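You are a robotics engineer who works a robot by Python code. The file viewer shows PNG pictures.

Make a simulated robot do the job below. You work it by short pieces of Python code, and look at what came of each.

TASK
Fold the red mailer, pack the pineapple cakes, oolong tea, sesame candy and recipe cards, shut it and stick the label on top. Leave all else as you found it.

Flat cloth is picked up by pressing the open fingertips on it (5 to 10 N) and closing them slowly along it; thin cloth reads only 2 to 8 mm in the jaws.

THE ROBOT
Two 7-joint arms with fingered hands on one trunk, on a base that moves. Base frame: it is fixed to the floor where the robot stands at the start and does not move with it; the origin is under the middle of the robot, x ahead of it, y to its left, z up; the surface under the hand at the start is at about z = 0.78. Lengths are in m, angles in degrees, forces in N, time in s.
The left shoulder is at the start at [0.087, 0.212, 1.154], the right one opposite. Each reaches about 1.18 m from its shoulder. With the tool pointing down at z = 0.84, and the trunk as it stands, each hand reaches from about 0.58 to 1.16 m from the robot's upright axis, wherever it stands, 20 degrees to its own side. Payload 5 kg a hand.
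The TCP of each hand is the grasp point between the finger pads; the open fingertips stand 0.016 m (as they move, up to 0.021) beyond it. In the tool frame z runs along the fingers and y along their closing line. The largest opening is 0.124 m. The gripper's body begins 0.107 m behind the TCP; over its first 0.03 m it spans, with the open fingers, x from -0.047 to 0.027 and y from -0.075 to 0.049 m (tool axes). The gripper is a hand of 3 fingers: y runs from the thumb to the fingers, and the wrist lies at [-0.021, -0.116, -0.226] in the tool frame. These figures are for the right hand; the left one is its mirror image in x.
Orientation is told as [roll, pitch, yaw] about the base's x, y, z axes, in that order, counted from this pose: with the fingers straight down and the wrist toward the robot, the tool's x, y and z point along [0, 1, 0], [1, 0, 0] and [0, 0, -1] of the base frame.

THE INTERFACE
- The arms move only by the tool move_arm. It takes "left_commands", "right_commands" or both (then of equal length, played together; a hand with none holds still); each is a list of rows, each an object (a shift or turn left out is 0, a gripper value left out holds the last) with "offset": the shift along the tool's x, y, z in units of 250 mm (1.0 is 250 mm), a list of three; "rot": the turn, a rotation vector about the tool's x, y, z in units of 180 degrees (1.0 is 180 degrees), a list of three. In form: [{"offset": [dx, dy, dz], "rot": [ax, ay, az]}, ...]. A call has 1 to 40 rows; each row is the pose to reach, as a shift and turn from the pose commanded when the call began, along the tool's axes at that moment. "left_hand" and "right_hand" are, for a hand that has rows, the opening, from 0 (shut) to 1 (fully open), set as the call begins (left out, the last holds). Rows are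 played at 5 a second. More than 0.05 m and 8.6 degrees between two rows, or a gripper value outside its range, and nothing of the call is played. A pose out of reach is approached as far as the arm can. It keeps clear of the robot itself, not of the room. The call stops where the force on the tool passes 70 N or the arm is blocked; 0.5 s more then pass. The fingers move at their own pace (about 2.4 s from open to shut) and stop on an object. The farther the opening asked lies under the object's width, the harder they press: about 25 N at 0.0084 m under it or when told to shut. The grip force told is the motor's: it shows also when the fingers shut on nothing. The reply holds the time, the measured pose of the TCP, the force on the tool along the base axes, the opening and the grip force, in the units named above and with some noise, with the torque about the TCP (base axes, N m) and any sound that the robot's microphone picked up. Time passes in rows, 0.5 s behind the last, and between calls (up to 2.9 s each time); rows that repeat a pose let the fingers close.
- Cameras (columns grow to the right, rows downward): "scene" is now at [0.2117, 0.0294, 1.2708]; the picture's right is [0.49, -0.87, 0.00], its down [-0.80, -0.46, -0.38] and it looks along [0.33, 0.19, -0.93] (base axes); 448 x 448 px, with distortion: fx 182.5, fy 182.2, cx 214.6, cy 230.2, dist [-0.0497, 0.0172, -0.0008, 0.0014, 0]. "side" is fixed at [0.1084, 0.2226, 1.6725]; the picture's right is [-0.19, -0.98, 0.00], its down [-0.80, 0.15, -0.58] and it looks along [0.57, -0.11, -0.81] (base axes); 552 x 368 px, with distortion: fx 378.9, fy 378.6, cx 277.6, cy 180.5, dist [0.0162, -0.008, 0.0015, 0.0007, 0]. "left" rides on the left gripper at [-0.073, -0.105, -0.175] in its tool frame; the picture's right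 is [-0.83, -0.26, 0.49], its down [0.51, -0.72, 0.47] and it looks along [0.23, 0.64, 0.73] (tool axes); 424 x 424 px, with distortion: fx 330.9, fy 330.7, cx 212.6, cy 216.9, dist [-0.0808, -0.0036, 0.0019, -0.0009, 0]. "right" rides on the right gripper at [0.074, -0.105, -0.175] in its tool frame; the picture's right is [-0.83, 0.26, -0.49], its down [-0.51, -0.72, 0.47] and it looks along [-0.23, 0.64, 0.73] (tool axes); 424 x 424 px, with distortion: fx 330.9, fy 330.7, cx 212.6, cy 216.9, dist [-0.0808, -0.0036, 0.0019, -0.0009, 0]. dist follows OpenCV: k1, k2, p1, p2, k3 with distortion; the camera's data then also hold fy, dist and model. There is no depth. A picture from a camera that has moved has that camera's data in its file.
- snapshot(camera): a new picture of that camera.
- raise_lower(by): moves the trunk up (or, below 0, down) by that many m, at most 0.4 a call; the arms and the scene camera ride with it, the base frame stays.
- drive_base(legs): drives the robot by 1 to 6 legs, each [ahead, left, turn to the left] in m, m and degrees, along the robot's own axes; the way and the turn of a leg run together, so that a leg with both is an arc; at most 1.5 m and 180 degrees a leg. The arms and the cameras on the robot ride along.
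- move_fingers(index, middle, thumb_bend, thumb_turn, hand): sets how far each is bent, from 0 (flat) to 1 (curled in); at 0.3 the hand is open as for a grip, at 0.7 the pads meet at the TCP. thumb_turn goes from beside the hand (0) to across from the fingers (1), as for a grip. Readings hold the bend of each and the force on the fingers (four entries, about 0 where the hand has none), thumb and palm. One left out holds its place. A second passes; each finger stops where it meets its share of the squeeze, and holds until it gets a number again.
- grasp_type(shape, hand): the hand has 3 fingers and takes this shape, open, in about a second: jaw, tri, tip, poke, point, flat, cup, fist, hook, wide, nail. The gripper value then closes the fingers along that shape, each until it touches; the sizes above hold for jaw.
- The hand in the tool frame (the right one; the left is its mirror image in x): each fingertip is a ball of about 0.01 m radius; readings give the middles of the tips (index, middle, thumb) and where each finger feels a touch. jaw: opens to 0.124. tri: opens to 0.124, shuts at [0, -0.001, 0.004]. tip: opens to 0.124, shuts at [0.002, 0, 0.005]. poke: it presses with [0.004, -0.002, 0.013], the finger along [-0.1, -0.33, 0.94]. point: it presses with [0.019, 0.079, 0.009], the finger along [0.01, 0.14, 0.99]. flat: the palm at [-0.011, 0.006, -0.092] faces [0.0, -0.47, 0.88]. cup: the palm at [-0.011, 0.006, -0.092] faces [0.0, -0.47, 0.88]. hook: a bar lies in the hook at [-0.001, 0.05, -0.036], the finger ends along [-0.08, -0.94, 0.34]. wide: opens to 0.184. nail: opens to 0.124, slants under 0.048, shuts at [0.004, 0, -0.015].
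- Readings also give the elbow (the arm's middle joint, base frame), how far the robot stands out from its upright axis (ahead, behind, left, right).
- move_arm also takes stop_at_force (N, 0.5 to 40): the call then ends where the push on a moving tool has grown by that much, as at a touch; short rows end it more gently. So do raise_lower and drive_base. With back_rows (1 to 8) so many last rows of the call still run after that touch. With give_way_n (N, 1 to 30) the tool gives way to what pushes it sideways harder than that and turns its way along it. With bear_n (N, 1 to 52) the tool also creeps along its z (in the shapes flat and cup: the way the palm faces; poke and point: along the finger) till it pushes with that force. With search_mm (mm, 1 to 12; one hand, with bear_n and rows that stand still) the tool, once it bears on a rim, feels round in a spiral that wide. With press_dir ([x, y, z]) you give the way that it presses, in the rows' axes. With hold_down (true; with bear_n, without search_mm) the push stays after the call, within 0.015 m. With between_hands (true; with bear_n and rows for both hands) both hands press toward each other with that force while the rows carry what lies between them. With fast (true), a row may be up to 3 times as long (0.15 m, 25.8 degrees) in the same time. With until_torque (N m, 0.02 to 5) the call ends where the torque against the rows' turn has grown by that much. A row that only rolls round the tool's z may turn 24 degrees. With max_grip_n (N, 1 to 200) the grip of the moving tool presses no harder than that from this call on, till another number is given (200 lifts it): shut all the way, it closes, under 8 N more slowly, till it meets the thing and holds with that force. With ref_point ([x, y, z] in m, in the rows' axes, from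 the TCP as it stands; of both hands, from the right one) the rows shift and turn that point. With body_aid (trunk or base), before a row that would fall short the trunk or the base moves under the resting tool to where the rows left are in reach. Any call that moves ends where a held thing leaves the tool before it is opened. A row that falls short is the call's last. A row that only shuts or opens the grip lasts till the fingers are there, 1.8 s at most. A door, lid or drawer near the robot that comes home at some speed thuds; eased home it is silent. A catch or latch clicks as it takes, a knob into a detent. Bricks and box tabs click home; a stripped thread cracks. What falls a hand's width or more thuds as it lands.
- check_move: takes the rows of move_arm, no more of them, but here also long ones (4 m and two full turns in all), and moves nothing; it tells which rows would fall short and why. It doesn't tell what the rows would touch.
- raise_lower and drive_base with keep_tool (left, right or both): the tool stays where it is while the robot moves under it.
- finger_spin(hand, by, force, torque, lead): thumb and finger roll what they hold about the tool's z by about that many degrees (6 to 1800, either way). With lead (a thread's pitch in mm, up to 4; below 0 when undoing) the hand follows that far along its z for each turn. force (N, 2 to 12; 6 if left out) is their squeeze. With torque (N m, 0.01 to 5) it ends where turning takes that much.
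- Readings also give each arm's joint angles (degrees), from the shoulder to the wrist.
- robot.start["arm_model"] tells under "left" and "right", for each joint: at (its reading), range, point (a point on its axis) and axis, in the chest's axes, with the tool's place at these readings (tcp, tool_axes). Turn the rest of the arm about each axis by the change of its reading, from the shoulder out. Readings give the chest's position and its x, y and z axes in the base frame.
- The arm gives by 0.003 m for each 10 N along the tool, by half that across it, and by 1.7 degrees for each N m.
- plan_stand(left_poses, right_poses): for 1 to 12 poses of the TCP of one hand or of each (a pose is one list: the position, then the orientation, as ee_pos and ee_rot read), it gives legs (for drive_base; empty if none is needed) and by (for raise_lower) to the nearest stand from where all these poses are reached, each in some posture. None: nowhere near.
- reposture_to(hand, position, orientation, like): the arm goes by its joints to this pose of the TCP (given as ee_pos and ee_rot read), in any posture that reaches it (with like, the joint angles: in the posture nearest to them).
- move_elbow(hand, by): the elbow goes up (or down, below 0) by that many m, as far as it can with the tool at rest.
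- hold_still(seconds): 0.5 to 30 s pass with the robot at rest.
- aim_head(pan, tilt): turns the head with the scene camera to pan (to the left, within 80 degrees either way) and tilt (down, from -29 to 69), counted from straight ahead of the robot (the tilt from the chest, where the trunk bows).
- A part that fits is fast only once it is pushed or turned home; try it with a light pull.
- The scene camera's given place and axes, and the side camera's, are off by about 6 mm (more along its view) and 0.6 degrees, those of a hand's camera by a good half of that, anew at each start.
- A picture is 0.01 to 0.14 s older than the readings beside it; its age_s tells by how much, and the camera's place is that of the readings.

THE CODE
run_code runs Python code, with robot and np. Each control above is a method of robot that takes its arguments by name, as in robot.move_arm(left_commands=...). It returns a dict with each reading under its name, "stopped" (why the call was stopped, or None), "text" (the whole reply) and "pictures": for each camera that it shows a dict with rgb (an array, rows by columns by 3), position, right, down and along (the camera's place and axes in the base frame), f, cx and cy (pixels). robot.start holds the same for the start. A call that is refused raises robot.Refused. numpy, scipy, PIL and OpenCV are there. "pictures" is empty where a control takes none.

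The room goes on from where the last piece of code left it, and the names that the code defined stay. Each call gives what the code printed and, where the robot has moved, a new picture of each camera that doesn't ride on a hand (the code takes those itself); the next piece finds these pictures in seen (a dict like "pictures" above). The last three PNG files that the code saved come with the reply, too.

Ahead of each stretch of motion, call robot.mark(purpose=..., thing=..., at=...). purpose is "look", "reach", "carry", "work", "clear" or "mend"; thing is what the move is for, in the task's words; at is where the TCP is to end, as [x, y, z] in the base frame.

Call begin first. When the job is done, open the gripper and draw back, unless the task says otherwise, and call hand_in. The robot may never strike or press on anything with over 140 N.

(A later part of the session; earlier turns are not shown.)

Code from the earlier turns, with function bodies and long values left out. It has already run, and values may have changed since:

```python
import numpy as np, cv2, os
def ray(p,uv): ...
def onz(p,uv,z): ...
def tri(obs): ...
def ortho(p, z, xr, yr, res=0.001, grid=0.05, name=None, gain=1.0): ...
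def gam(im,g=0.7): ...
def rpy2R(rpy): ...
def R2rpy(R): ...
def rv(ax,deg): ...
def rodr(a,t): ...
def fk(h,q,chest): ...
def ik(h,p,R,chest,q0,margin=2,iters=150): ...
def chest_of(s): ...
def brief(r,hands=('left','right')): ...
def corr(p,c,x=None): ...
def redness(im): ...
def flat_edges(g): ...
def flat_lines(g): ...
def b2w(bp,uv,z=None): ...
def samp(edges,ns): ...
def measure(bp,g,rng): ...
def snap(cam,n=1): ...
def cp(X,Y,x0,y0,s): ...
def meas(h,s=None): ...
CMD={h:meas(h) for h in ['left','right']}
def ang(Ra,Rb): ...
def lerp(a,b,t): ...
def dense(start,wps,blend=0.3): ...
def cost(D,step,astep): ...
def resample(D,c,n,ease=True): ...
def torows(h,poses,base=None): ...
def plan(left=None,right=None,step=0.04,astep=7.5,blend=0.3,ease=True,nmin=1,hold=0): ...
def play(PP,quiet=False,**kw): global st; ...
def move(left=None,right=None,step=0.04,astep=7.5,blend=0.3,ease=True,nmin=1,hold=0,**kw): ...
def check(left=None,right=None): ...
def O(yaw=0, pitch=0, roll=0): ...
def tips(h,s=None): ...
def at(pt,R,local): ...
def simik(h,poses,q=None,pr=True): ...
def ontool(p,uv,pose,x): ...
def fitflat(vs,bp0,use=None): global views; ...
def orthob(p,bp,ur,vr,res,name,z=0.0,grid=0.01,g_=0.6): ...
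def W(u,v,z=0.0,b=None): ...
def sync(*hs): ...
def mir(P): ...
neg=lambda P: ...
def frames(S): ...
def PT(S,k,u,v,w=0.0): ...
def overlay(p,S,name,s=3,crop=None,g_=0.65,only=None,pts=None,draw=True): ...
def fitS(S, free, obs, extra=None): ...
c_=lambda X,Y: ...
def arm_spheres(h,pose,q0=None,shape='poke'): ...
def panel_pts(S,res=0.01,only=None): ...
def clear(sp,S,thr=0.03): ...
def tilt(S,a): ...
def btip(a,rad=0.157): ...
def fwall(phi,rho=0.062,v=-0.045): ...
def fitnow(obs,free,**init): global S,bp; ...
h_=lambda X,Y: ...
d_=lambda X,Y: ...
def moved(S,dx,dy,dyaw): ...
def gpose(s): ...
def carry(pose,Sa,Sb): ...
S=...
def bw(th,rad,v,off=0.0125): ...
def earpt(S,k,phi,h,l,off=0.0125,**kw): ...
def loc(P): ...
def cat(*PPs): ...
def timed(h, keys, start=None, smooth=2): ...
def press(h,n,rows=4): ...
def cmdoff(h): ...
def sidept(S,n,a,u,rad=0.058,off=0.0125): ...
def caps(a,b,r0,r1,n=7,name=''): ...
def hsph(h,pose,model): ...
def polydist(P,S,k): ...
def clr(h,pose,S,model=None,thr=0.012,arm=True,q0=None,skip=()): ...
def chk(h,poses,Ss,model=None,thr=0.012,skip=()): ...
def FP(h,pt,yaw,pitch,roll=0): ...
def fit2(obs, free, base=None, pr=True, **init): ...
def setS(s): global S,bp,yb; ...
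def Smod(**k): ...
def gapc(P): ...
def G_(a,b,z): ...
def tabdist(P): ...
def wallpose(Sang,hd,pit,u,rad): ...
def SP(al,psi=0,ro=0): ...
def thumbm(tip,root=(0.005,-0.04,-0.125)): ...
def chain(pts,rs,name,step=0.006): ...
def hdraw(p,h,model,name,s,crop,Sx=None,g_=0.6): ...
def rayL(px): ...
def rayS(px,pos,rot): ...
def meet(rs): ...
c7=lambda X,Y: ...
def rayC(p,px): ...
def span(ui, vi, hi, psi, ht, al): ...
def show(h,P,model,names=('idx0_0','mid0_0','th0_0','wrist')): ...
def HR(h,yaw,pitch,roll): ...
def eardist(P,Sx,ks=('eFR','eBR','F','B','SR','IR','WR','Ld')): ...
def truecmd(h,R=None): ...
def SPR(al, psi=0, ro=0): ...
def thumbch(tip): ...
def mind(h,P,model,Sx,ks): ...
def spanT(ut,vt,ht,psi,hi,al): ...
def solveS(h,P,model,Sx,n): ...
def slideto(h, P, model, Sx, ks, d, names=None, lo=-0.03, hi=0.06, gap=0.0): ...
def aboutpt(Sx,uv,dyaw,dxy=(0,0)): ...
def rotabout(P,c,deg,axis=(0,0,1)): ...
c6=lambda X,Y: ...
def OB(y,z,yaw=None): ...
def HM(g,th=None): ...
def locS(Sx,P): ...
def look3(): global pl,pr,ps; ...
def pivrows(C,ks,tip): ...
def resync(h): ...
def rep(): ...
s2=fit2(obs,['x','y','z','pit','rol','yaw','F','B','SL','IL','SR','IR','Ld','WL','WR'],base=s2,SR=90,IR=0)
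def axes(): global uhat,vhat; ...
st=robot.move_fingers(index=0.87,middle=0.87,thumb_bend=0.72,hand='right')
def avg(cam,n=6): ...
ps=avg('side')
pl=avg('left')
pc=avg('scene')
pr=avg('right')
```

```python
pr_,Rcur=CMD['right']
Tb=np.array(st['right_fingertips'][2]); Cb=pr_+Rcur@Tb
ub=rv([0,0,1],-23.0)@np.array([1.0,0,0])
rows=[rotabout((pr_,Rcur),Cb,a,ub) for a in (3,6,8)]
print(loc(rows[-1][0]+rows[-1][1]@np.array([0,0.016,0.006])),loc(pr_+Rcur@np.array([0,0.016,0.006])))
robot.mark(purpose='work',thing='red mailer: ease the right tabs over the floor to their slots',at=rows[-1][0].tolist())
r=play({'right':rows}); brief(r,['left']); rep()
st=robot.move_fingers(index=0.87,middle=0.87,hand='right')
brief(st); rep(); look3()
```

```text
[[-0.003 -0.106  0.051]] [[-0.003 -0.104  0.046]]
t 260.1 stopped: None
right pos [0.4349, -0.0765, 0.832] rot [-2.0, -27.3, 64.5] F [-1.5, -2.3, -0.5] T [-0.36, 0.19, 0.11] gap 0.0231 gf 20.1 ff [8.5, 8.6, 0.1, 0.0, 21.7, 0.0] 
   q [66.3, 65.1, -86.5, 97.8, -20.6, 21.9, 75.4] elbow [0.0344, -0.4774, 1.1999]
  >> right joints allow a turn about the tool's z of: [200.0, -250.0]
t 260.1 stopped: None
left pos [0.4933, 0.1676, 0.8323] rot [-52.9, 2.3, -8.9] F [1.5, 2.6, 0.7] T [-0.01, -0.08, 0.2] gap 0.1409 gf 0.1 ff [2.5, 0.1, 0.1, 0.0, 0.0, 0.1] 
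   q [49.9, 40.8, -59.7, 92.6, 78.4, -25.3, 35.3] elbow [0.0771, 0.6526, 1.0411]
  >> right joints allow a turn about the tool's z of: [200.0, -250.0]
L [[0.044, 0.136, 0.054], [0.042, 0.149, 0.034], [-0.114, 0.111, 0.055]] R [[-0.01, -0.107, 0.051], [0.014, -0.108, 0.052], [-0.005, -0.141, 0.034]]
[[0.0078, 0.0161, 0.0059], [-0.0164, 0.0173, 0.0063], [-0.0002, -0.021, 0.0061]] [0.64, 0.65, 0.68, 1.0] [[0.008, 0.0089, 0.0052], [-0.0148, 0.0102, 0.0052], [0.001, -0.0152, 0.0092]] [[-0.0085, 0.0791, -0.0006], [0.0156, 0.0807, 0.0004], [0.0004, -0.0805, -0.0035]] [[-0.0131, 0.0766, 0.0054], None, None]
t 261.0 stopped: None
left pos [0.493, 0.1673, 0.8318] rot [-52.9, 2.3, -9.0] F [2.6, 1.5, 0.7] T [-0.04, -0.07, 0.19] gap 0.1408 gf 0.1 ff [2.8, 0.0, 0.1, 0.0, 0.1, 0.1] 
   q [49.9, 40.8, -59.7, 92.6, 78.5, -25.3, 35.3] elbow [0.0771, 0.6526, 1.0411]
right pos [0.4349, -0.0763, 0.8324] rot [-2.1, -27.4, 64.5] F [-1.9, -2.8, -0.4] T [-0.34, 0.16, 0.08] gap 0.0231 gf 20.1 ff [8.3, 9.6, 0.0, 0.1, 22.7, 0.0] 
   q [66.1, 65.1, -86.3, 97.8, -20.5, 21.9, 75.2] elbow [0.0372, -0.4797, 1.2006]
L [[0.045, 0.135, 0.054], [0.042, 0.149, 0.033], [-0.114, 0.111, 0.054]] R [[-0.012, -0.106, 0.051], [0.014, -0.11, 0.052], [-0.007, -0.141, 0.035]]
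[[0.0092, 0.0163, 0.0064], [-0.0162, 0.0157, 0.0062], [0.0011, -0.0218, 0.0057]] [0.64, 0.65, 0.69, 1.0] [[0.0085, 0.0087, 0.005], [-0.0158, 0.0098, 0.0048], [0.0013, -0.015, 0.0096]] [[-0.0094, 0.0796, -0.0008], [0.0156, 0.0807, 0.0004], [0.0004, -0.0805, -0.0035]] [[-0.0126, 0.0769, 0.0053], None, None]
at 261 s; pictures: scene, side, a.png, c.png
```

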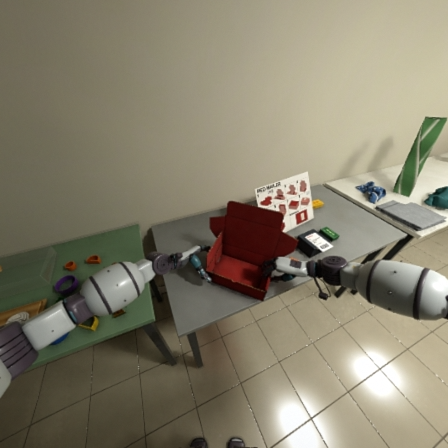

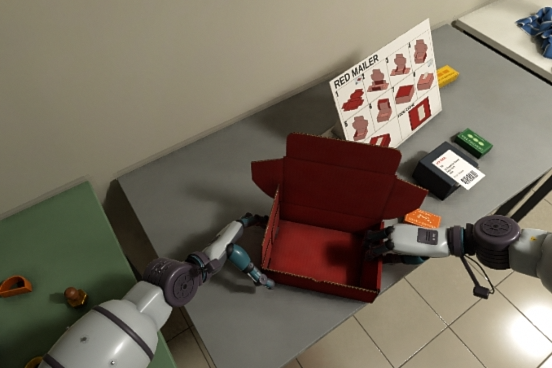

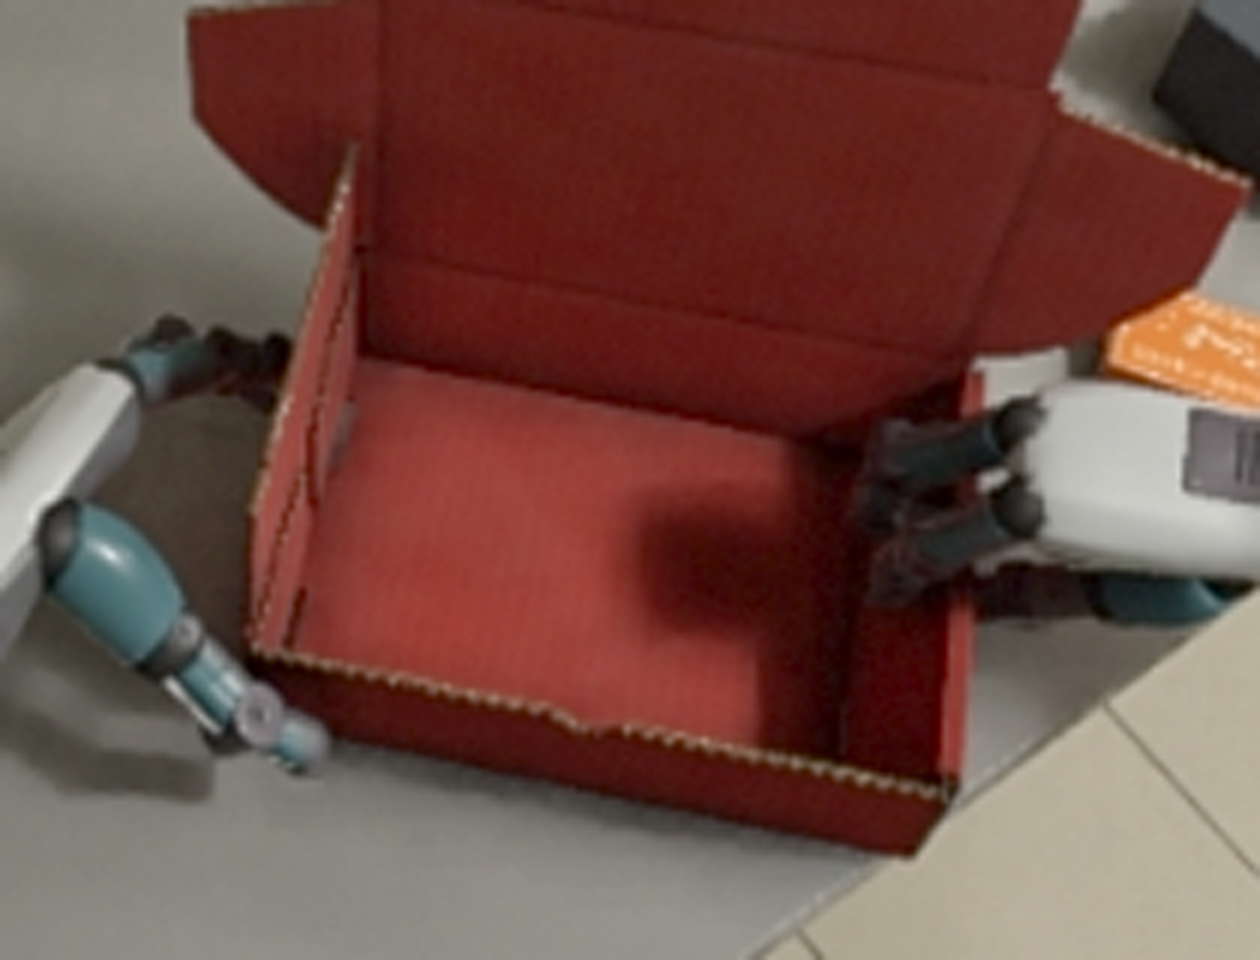

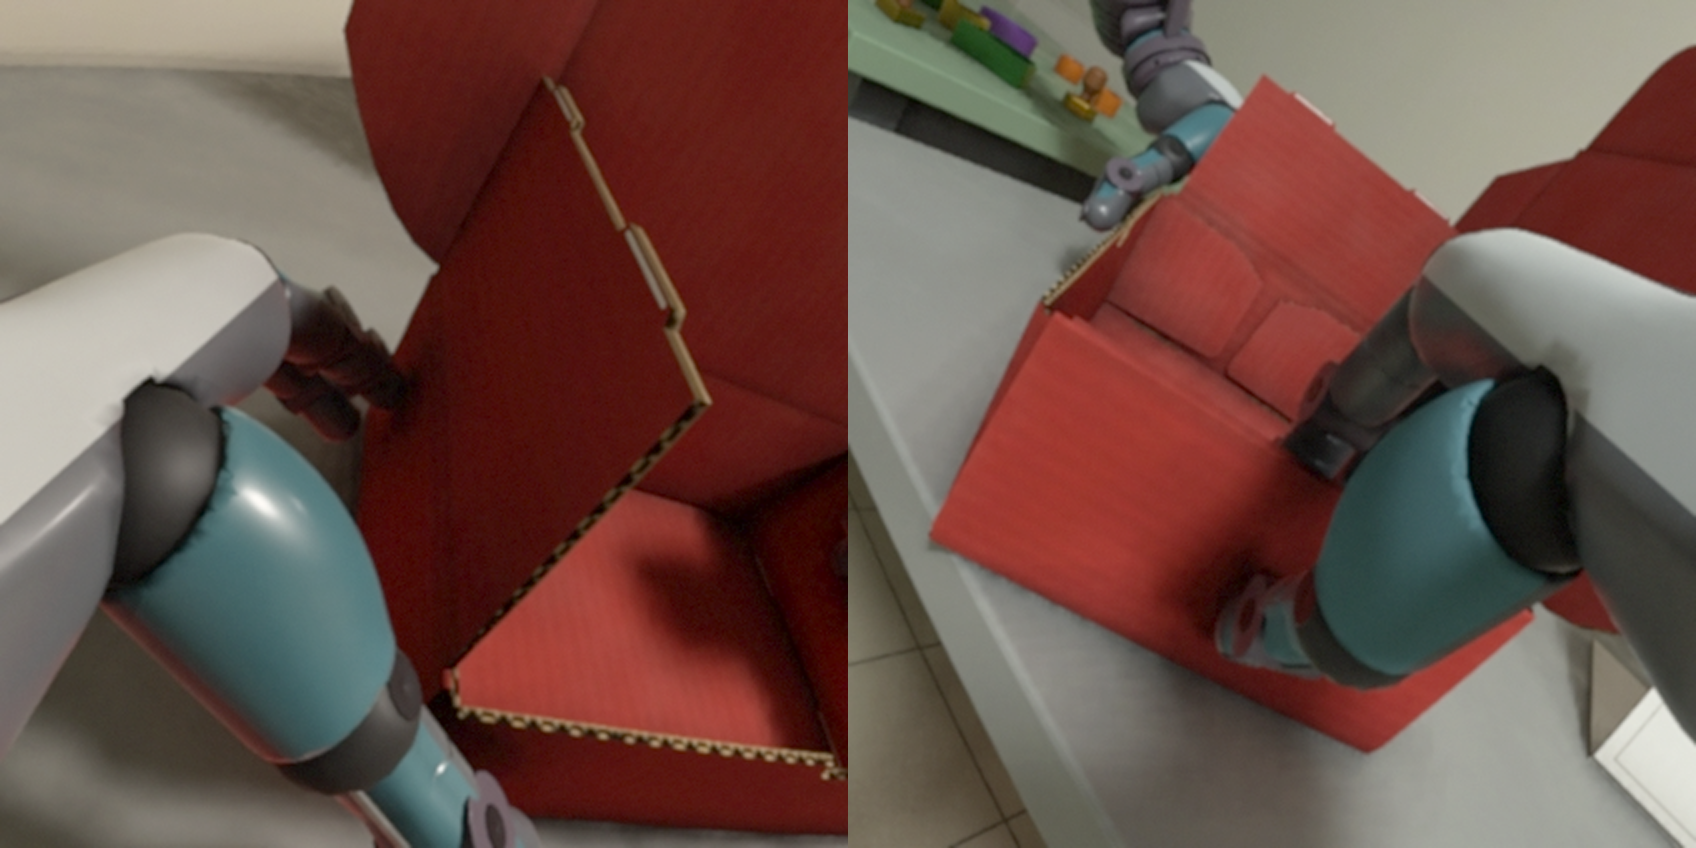

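```python
ps=avg('side',8); pl=avg('left',8); pr=avg('right',4)
overlay(ps,S,'a.png',6,(220,150,430,320),g_=0.5,draw=False)
overlay(pl,S,'b.png',6,(300,200,424,424),g_=0.42,draw=False)
overlay(pr,S,'c.png',3,(0,0,424,424),g_=0.7,draw=False)
```

```text
at 261 s; pictures: a.png, b.png, c.png
```

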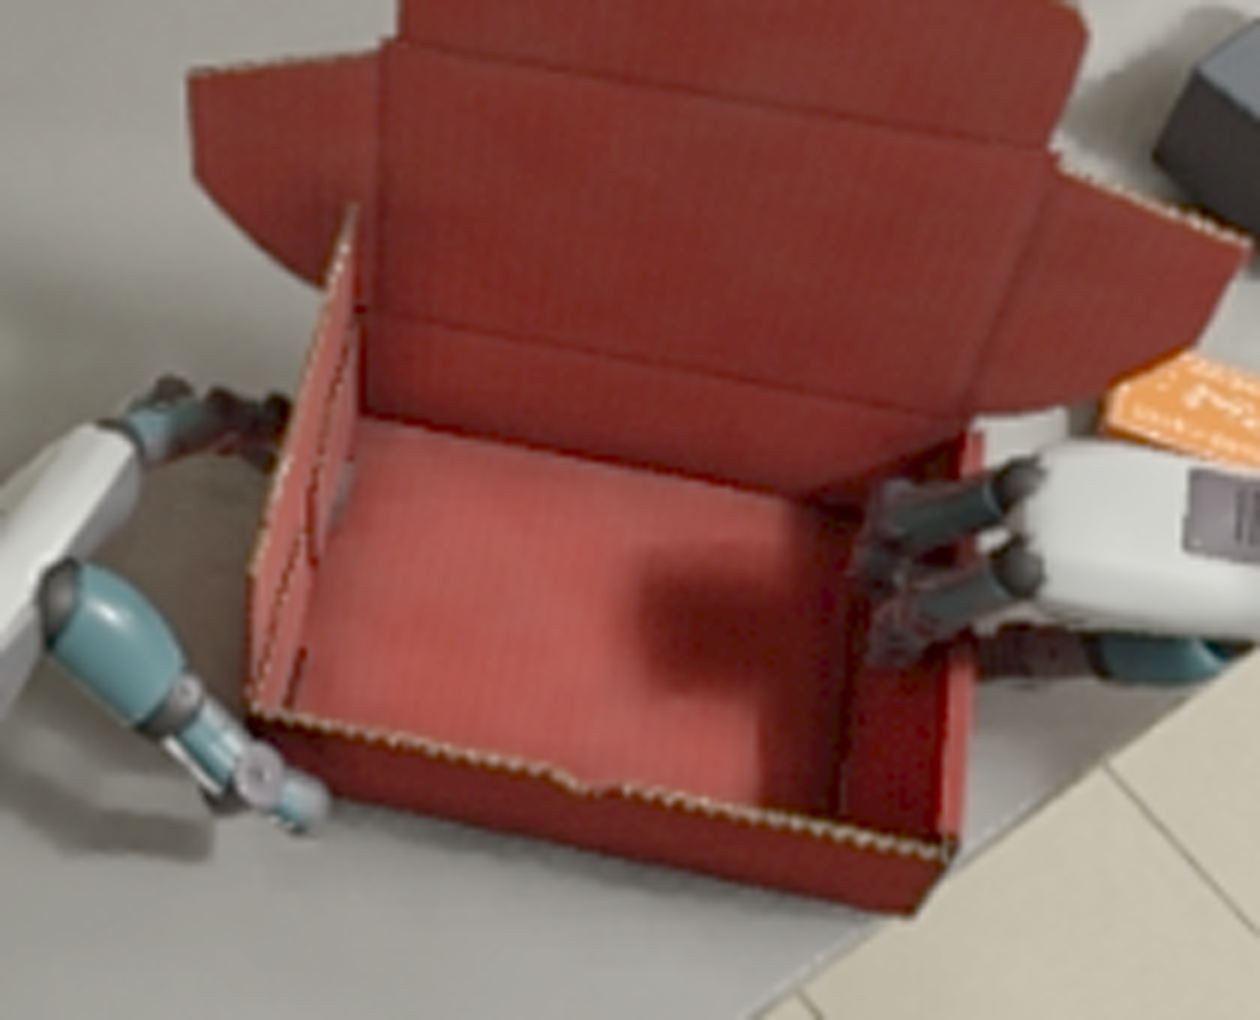

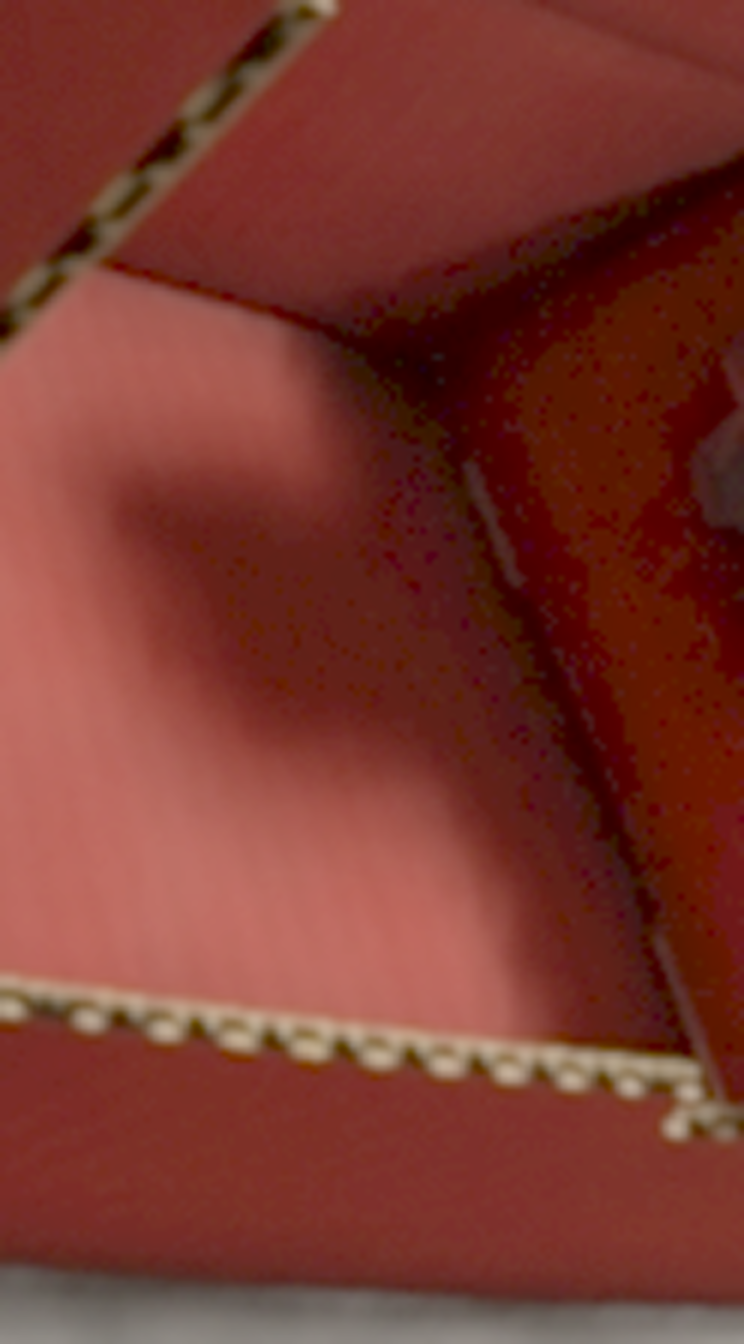

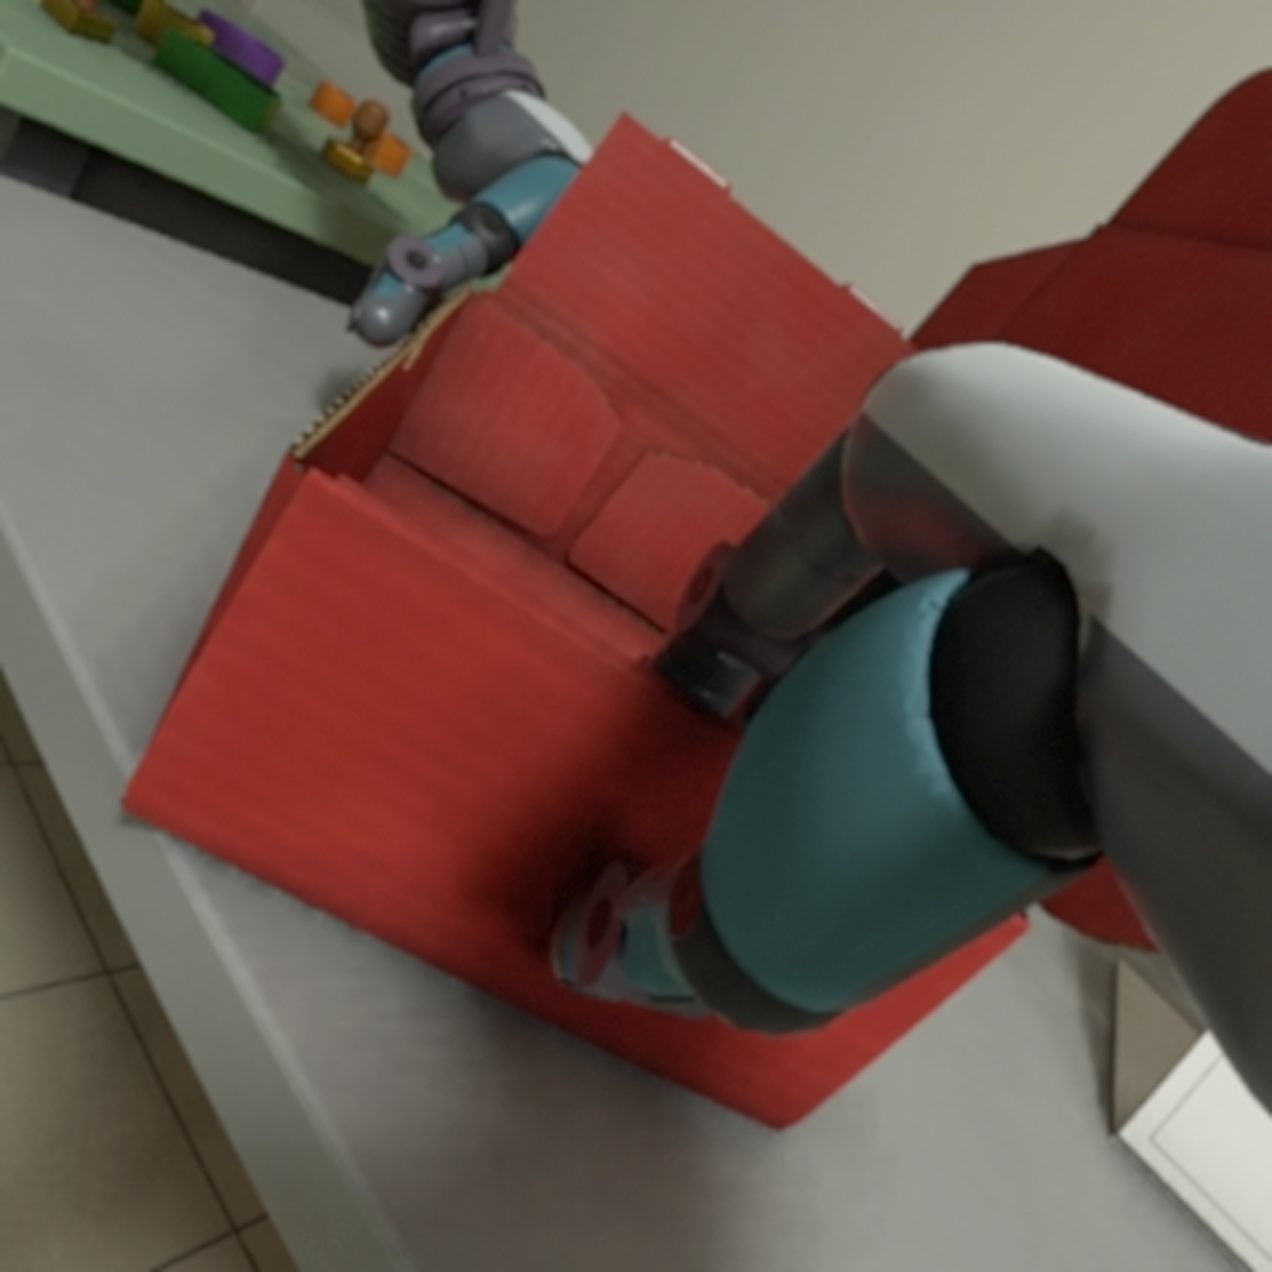

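```python
c6b=lambda X,Y: cp(X,Y,220,150,6); r3=lambda X,Y: cp(X,Y,0,0,3); l6=lambda X,Y: cp(X,Y,300,200,6)
obs=[(ps,c6b(187,73),'WL',0.305,0.1935),(ps,c6b(257,712),'F',-0.1696,0.1273),(ps,c6b(945,853),'F',-0.1696,-0.1273),(ps,c6b(912,915),'base',-0.0866,-0.1302),
(ps,c6b(360,413),'base',0.0866,0.1302),(ps,c6b(355,205),'IL',0.081,0.3015),(ps,c6b(1062,152),'Ld',0.339,-0.1195),(ps,c6b(1250,242),'WR',0.305,-0.1935),(ps,c6b(365,310),'B',0.1696,0.1273),(ps,c6b(972,422),'B',0.1696,-0.1273),
(ps,c6b(986,435),'SR',0.0875,-0.2145),(ps,c6b(958,836),'SR',-0.0875,-0.2145),
(pr,r3(124,803),'SR',-0.0875,-0.1302),(pr,r3(782,1129),'SR',0.0875,-0.1302),(pr,r3(307,470),'SR',-0.0875,-0.2145),(pr,r3(1028,920),'SR',0.0875,-0.2145),(pr,r3(295,456),'F',-0.1696,-0.1273),(pr,r3(627,114),'IL',-0.081,0.3015),(pr,r3(385,452),'base',-0.0866,0.127),
(pl,h_(547,78),'IL',0.081,0.3015),(pl,h_(706,403),'IL',-0.081,0.3015),(pl,h_(458,708),'F',-0.1696,0.1273),(pl,h_(437,270),'SL',0.0875,0.2145),
(pl,l6(470,468),'IR',0.060,-0.304),(pl,l6(515,582),'IR',0.033,-0.304),(pl,l6(660,935),'IR',-0.033,-0.304),(pr,r3(340,475),'TR',-0.084,-0.2225)]
s3=fit2(obs,['x','y','z','pit','rol','yaw','F','B','SL','IL','SR','TR','IR','Ld','WL','WR'],base=s2,SR=88,TR=100,IR=65,pit=0,z=0.783)
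print(locS(s3,tips('left')),locS(s3,tips('right')))
print('tab',locS(s3,[PT(s3,'IR',0.0465,-0.307),PT(s3,'IR',0.0465,-0.3015),PT(s3,'IR',0,-0.2225)]))
overlay(ps,s3,'a.png',6,(220,150,430,320),g_=0.5)
overlay(pl,s3,'b.png',6,(300,200,424,424),g_=0.42)
overlay(pr,s3,'c.png',3,(0,0,424,424),g_=0.7)
```

```text
{'x': 0.4754, 'y': 0.0411, 'z': 0.7829, 'pit': 0.4122, 'rol': -0.1175, 'yaw': -23.7093, 'F': 86.2427, 'B': 87.3799, 'SL': 90.2664, 'IL': 1.3252, 'SR': 89.7307, 'TR': 106.0628, 'IR': 58.4208, 'Ld': 0.1477, 'WL': 2.4652, 'WR': -2.624} res [0.1, 0.0, -0.7, -0.2, 0.3, 0.7, -0.2, 1.0, -1.8, 0.5, 0.2, -0.3, -0.1, 0.0, 0.2, -0.0, -1.2, -0.3, 0.6, 0.1, -0.3, -1.1, 0.0, 1.6, -1.3, -0.2, -0.1, 0.6, 3.5, -0.2, -0.7, 0.3, -0.0, -0.0, -1.7, -0.5, -2.2, 1.7, 0.9, -1.8, -0.0, -0.2, -0.4, -0.1, -0.3, 0.9, -0.0, -2.1, 0.9, -0.6, 0.2, 0.0, -0.0, 0.9]
[[ 0.0435  0.1379  0.0543]
 [ 0.0403  0.1517  0.0336]
 [-0.1135  0.1051  0.0533]] [[ 0.0013 -0.106   0.0508]
 [ 0.0267 -0.1079  0.0517]
 [ 0.0084 -0.1405  0.0341]]
tab [[ 0.0465 -0.0999  0.0008]
 [ 0.0465 -0.1014  0.0061]
 [-0.     -0.1229  0.0821]]
at 261 s; pictures: a.png, b.png, c.png
```

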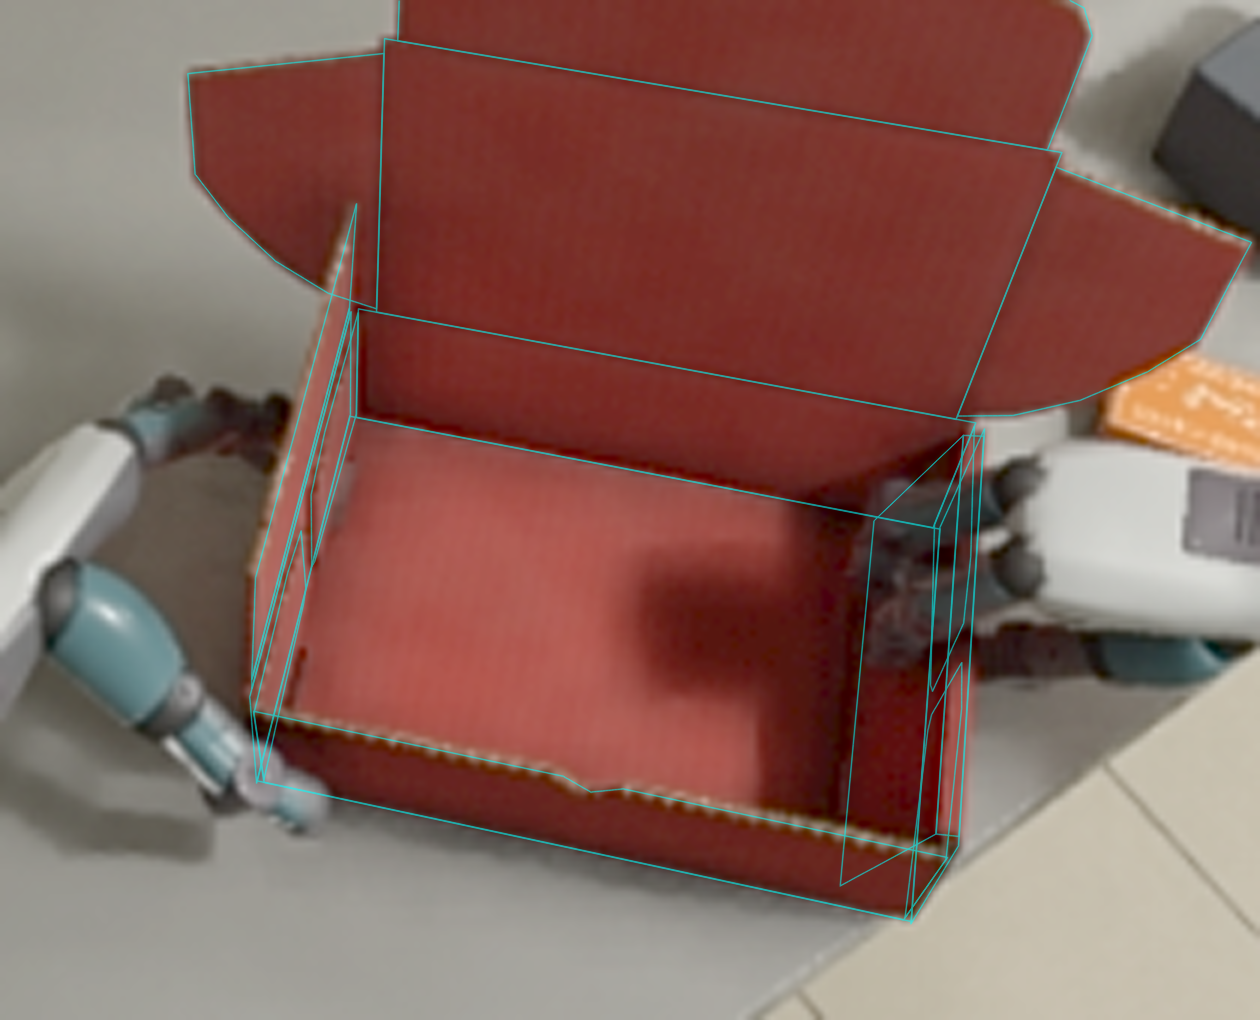

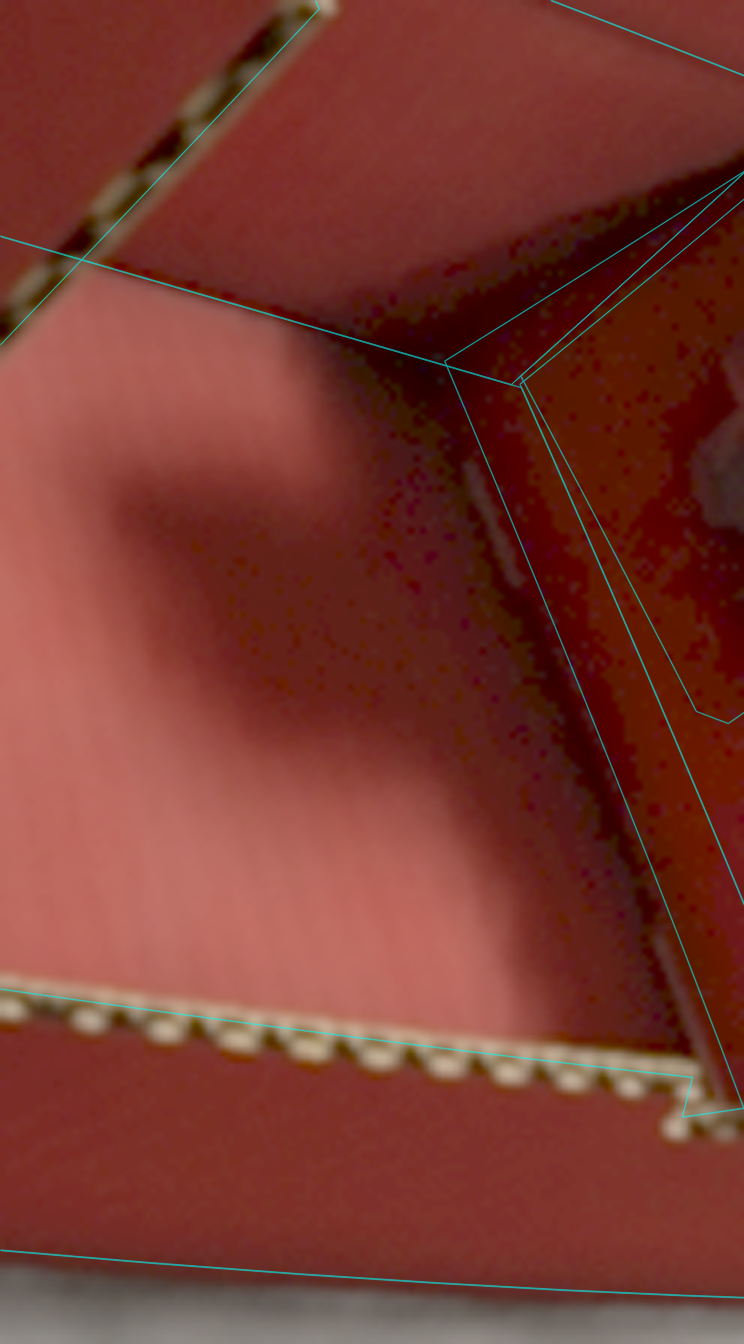

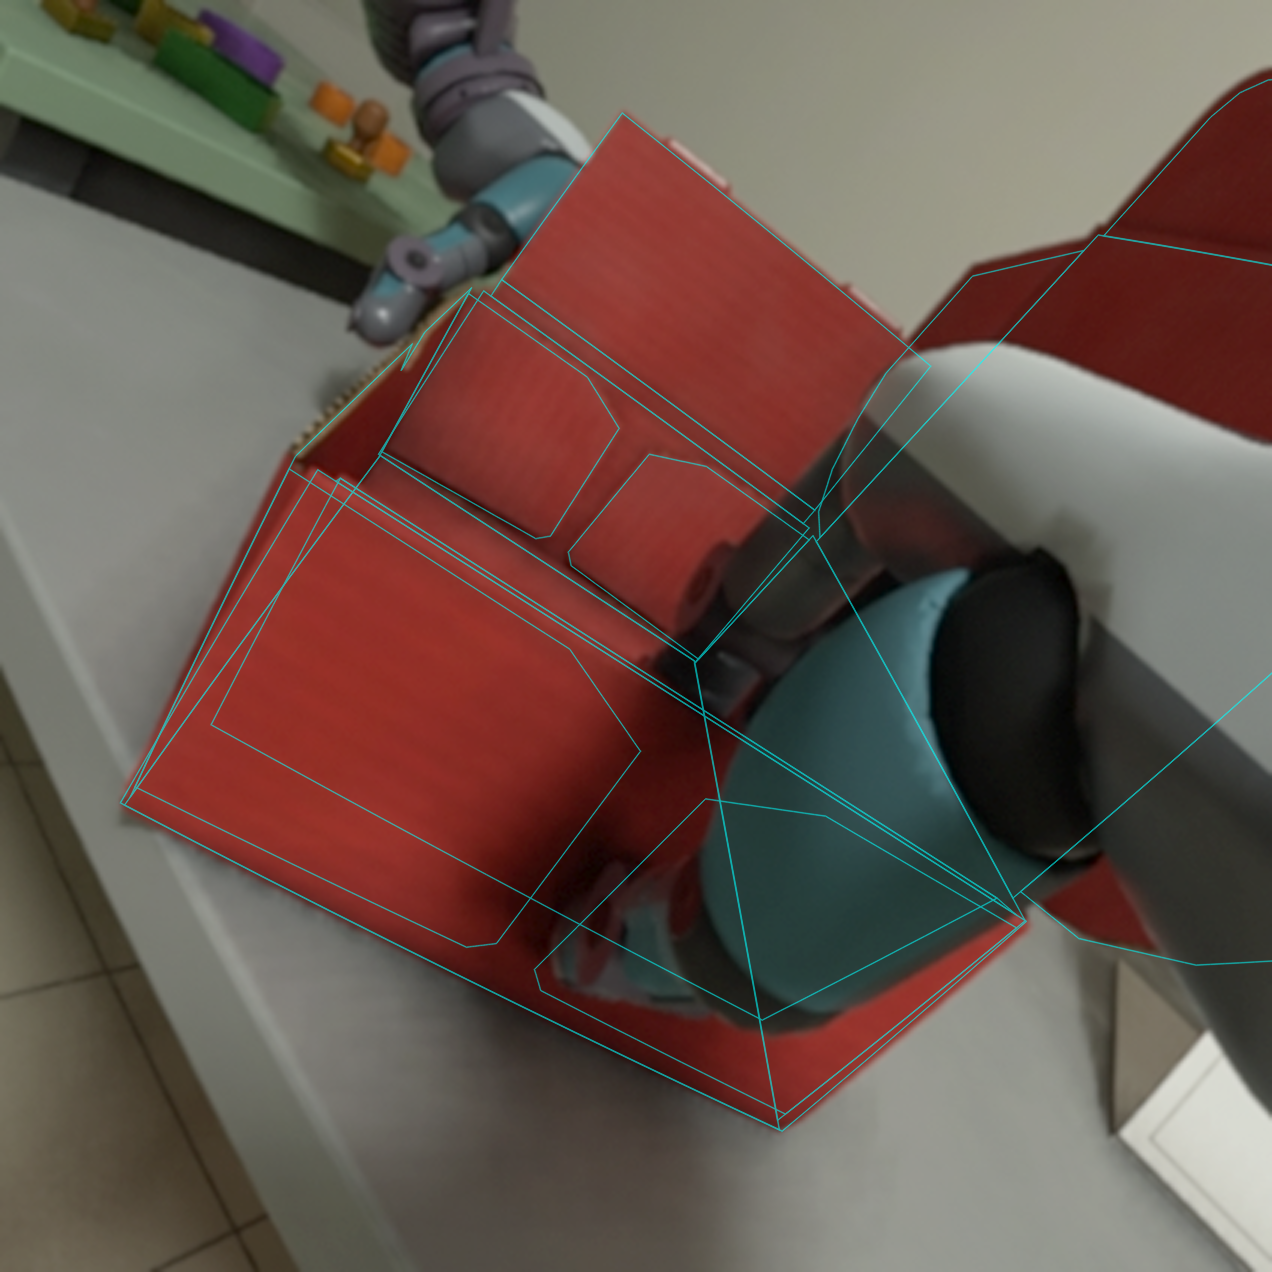

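```python
setS(dict(s3,pit=0,rol=0,z=0.7825)); axes()
robot.mark(purpose='work',thing='red mailer: press the right inner wall out, lower down',at=W(0.008,-0.118,0.02).tolist())
st=robot.move_fingers(index=0.575,middle=0.575,thumb_bend=0.66,hand='right')
brief(st); rep()
pr_,Rcur=CMD['right']
Tb=np.array(st['right_fingertips'][2]); Cb=pr_+Rcur@Tb
e=np.radians(10); Rn=OB((0.03,np.cos(e),np.sin(e)),(0.05,np.sin(e),-np.cos(e)))
C1=Cb.copy(); C1[2]=0.7825+0.0155
print(loc(Cb),loc(C1),ang(Rcur,Rn))
rows=[at(Cb+(C1-Cb)*f,lerp((Cb,Rcur),(Cb,Rn),g_)[1],Tb) for f,g_ in ((0.15,0.25),(0.45,0.6),(0.8,0.88),(1,1))]
chk('right',rows,S,HM(0.03,th=Tb),thr=0.01,skip=('SR','eFR','eBR'))
check(right=rows)
```

```text
t 262.3 stopped: None
left pos [0.4921, 0.168, 0.8329] rot [-53.0, 2.4, -9.1] F [0.8, 0.2, 0.4] T [0.02, 0.03, 0.12] gap 0.1404 gf 0.0 ff [1.3, 0.0, 0.1, 0.1, 0.0, 0.0] 
   q [50.0, 40.7, -59.8, 92.5, 78.7, -25.5, 35.0] elbow [0.0791, 0.6517, 1.0414]
right pos [0.4349, -0.0761, 0.8317] rot [-2.1, -27.9, 64.4] F [-0.6, -1.0, 2.7] T [-0.08, 0.01, -0.01] gap 0.0472 gf 2.3 ff [1.5, 0.4, 0.1, 0.0, 3.1, 0.1] 
   q [65.4, 65.1, -85.4, 97.8, -19.8, 22.0, 74.4] elbow [0.0342, -0.4764, 1.1969]
L [[0.041, 0.137, 0.055], [0.039, 0.152, 0.034], [-0.114, 0.106, 0.056]] R [[0.001, -0.095, 0.055], [0.027, -0.096, 0.057], [0.01, -0.151, 0.03]]
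[[0.0106, 0.0275, 0.0079], [-0.0155, 0.0288, 0.0069], [-0.0012, -0.0334, 0.0044]] [0.56, 0.56, 0.6, 1.0] [[0.0097, 0.0202, 0.0099], [-0.0158, 0.0203, 0.0098], [-0.0004, -0.0254, 0.0091]] [[-0.0095, 0.0781, -0.0002], [0.0156, 0.0807, 0.0004], [0.0004, -0.0805, -0.0035]] [[-0.0141, 0.0758, 0.0059], None, None]
[[ 0.011 -0.149  0.029]] [[ 0.011 -0.149  0.015]] 19.147039050629907
0 [ 0.436 -0.073  0.827] [ 71  64 -92  98 -25  20  81]  {'IR': ('mid0_0', 0.0053)}
1 [ 0.437 -0.072  0.819] [  83   63 -106   99  -34   16   94]  {'IR': ('mid0_0', 0.0048)}
2 [ 0.438 -0.071  0.812] [  94   59 -119  100  -41   12  104]  {'IR': ('mid0_0', 0.0034)}
3 [ 0.438 -0.07   0.808] [  98   57 -124  100  -42   11  107]  {'IR': ('mid0_0', 0.0025), 'grey': ('th0_0', 0.008)}
right : every row is in reach
right fingertips at the last pose, as now bent (base frame): [[0.442, -0.041, 0.805], [0.465, -0.053, 0.808], [0.424, -0.1, 0.799]]
at 262 s; pictures: scene, side
```

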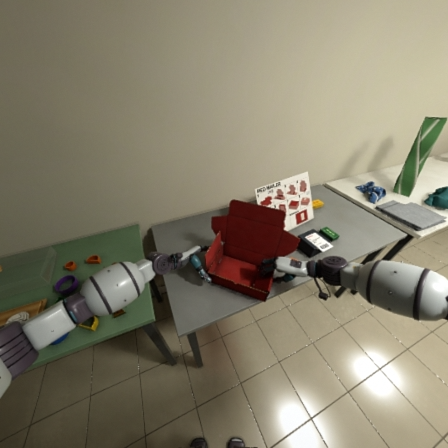

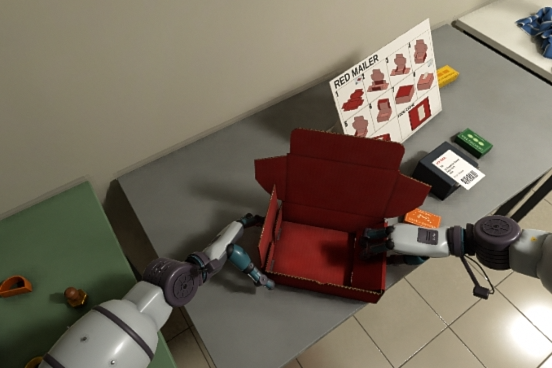

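```python
r=play({'right':rows}); brief(r,['left']); rep()
st=robot.move_fingers(index=0.87,middle=0.87,thumb_bend=0.72,hand='right')
brief(st); rep()
st=robot.move_fingers(index=0.87,middle=0.87,thumb_bend=0.72,hand='right')
brief(st); rep(); look3()
```

```text
t 264.0 stopped: None
right pos [0.4364, -0.0716, 0.8109] rot [-2.9, -8.8, 64.0] F [-0.4, -0.8, 0.4] T [0.04, 0.0, 0.05] gap 0.0448 gf 2.1 ff [0.9, 0.1, 0.1, 0.0, 2.3, 0.0] 
   q [98.8, 57.6, -124.5, 100.9, -51.7, 10.7, 117.3] elbow [0.1304, -0.4495, 1.2909]
  >> right joints allow a turn about the tool's z of: [10.0, -270.0]
t 264.0 stopped: None
left pos [0.4921, 0.1675, 0.8332] rot [-52.8, 2.4, -9.2] F [-0.1, 0.4, -0.1] T [0.02, 0.03, 0.07] gap 0.141 gf 0.0 ff [1.2, 0.0, 0.1, 0.0, 0.0, 0.0] 
   q [50.0, 40.7, -59.8, 92.6, 78.6, -25.6, 35.2] elbow [0.0791, 0.6517, 1.0414]
  >> right joints allow a turn about the tool's z of: [10.0, -270.0]
L [[0.044, 0.138, 0.055], [0.04, 0.151, 0.035], [-0.114, 0.105, 0.056]] R [[0.001, -0.091, 0.024], [0.026, -0.091, 0.026], [0.009, -0.149, 0.017]]
[[0.0101, 0.026, 0.0082], [-0.0149, 0.0278, 0.0072], [-0.0004, -0.0314, 0.0065]] [0.57, 0.57, 0.61, 1.0] [[0.0104, 0.0176, 0.0105], None, [0.0019, -0.0234, 0.0069]] [[-0.0091, 0.0802, -0.0009], [0.0156, 0.0807, 0.0004], [0.0004, -0.0805, -0.0035]] [[-0.0136, 0.077, 0.0048], None, None]
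t 265.1 stopped: None
left pos [0.4926, 0.1678, 0.8334] rot [-53.1, 2.4, -9.1] F [0.9, 0.7, 1.5] T [0.0, -0.04, 0.12] gap 0.1385 gf 0.1 ff [1.9, 0.1, 0.0, 0.1, 0.0, 0.0] 
   q [50.0, 40.7, -59.8, 92.6, 78.6, -25.5, 35.2] elbow [0.0791, 0.6517, 1.0414]
right pos [0.4365, -0.071, 0.8105] rot [-2.7, -8.6, 64.2] F [-1.0, -1.9, -0.2] T [-0.12, 0.1, 0.11] gap 0.0273 gf 10.0 ff [1.0, 8.1, 0.0, 0.0, 11.9, 0.1] 
   q [99.0, 57.3, -124.9, 100.8, -51.8, 10.8, 117.5] elbow [0.1315, -0.4468, 1.2942]
L [[0.044, 0.139, 0.055], [0.04, 0.152, 0.035], [-0.114, 0.106, 0.056]] R [[0.001, -0.101, 0.023], [0.024, -0.103, 0.028], [0.007, -0.142, 0.018]]
[[0.009, 0.0164, 0.007], [-0.0137, 0.0154, 0.0026], [0.0023, -0.025, 0.0061]] [0.64, 0.68, 0.67, 1.0] [[0.0089, 0.008, 0.0071], [-0.0133, 0.0083, 0.0027], [0.0026, -0.0175, 0.007]] [[-0.0091, 0.0802, -0.0009], [0.0156, 0.0807, 0.0004], [0.0004, -0.0805, -0.0035]] [[-0.0137, 0.078, 0.006], None, None]
t 265.9 stopped: None
left pos [0.4937, 0.1676, 0.8323] rot [-52.9, 2.2, -8.9] F [1.2, 3.0, -0.1] T [-0.02, -0.05, 0.27] gap 0.1411 gf 0.1 ff [3.3, 0.1, 0.0, 0.1, 0.1, 0.0] 
   q [50.0, 40.8, -59.7, 92.7, 78.3, -25.4, 35.4] elbow [0.0797, 0.6536, 1.0407]
right pos [0.4373, -0.0714, 0.8078] rot [-2.7, -8.6, 64.2] F [-1.8, -2.4, -0.4] T [-0.1, 0.12, 0.09] gap 0.019 gf 14.1 ff [4.8, 7.5, 0.0, 0.0, 16.1, 0.0] 
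   q [99.1, 57.3, -125.0, 100.7, -51.8, 10.8, 117.5] elbow [0.1315, -0.4468, 1.2942]
L [[0.044, 0.14, 0.054], [0.041, 0.152, 0.034], [-0.113, 0.106, 0.055]] R [[0.002, -0.106, 0.021], [0.027, -0.107, 0.027], [0.009, -0.139, 0.018]]
[[0.0091, 0.0114, 0.0053], [-0.0158, 0.0119, 0.0008], [0.0007, -0.0214, 0.0046]] [0.69, 0.7, 0.68, 1.0] [[0.0079, 0.0046, 0.0058], [-0.0162, 0.0045, 0.0011], [0.0017, -0.0145, 0.0064]] [[-0.0082, 0.0799, -0.0013], [0.0156, 0.0807, 0.0004], [0.0004, -0.0805, -0.0035]] [[-0.0118, 0.0779, 0.0041], None, None]
at 266 s; pictures: scene, side, a.png, c.png
```

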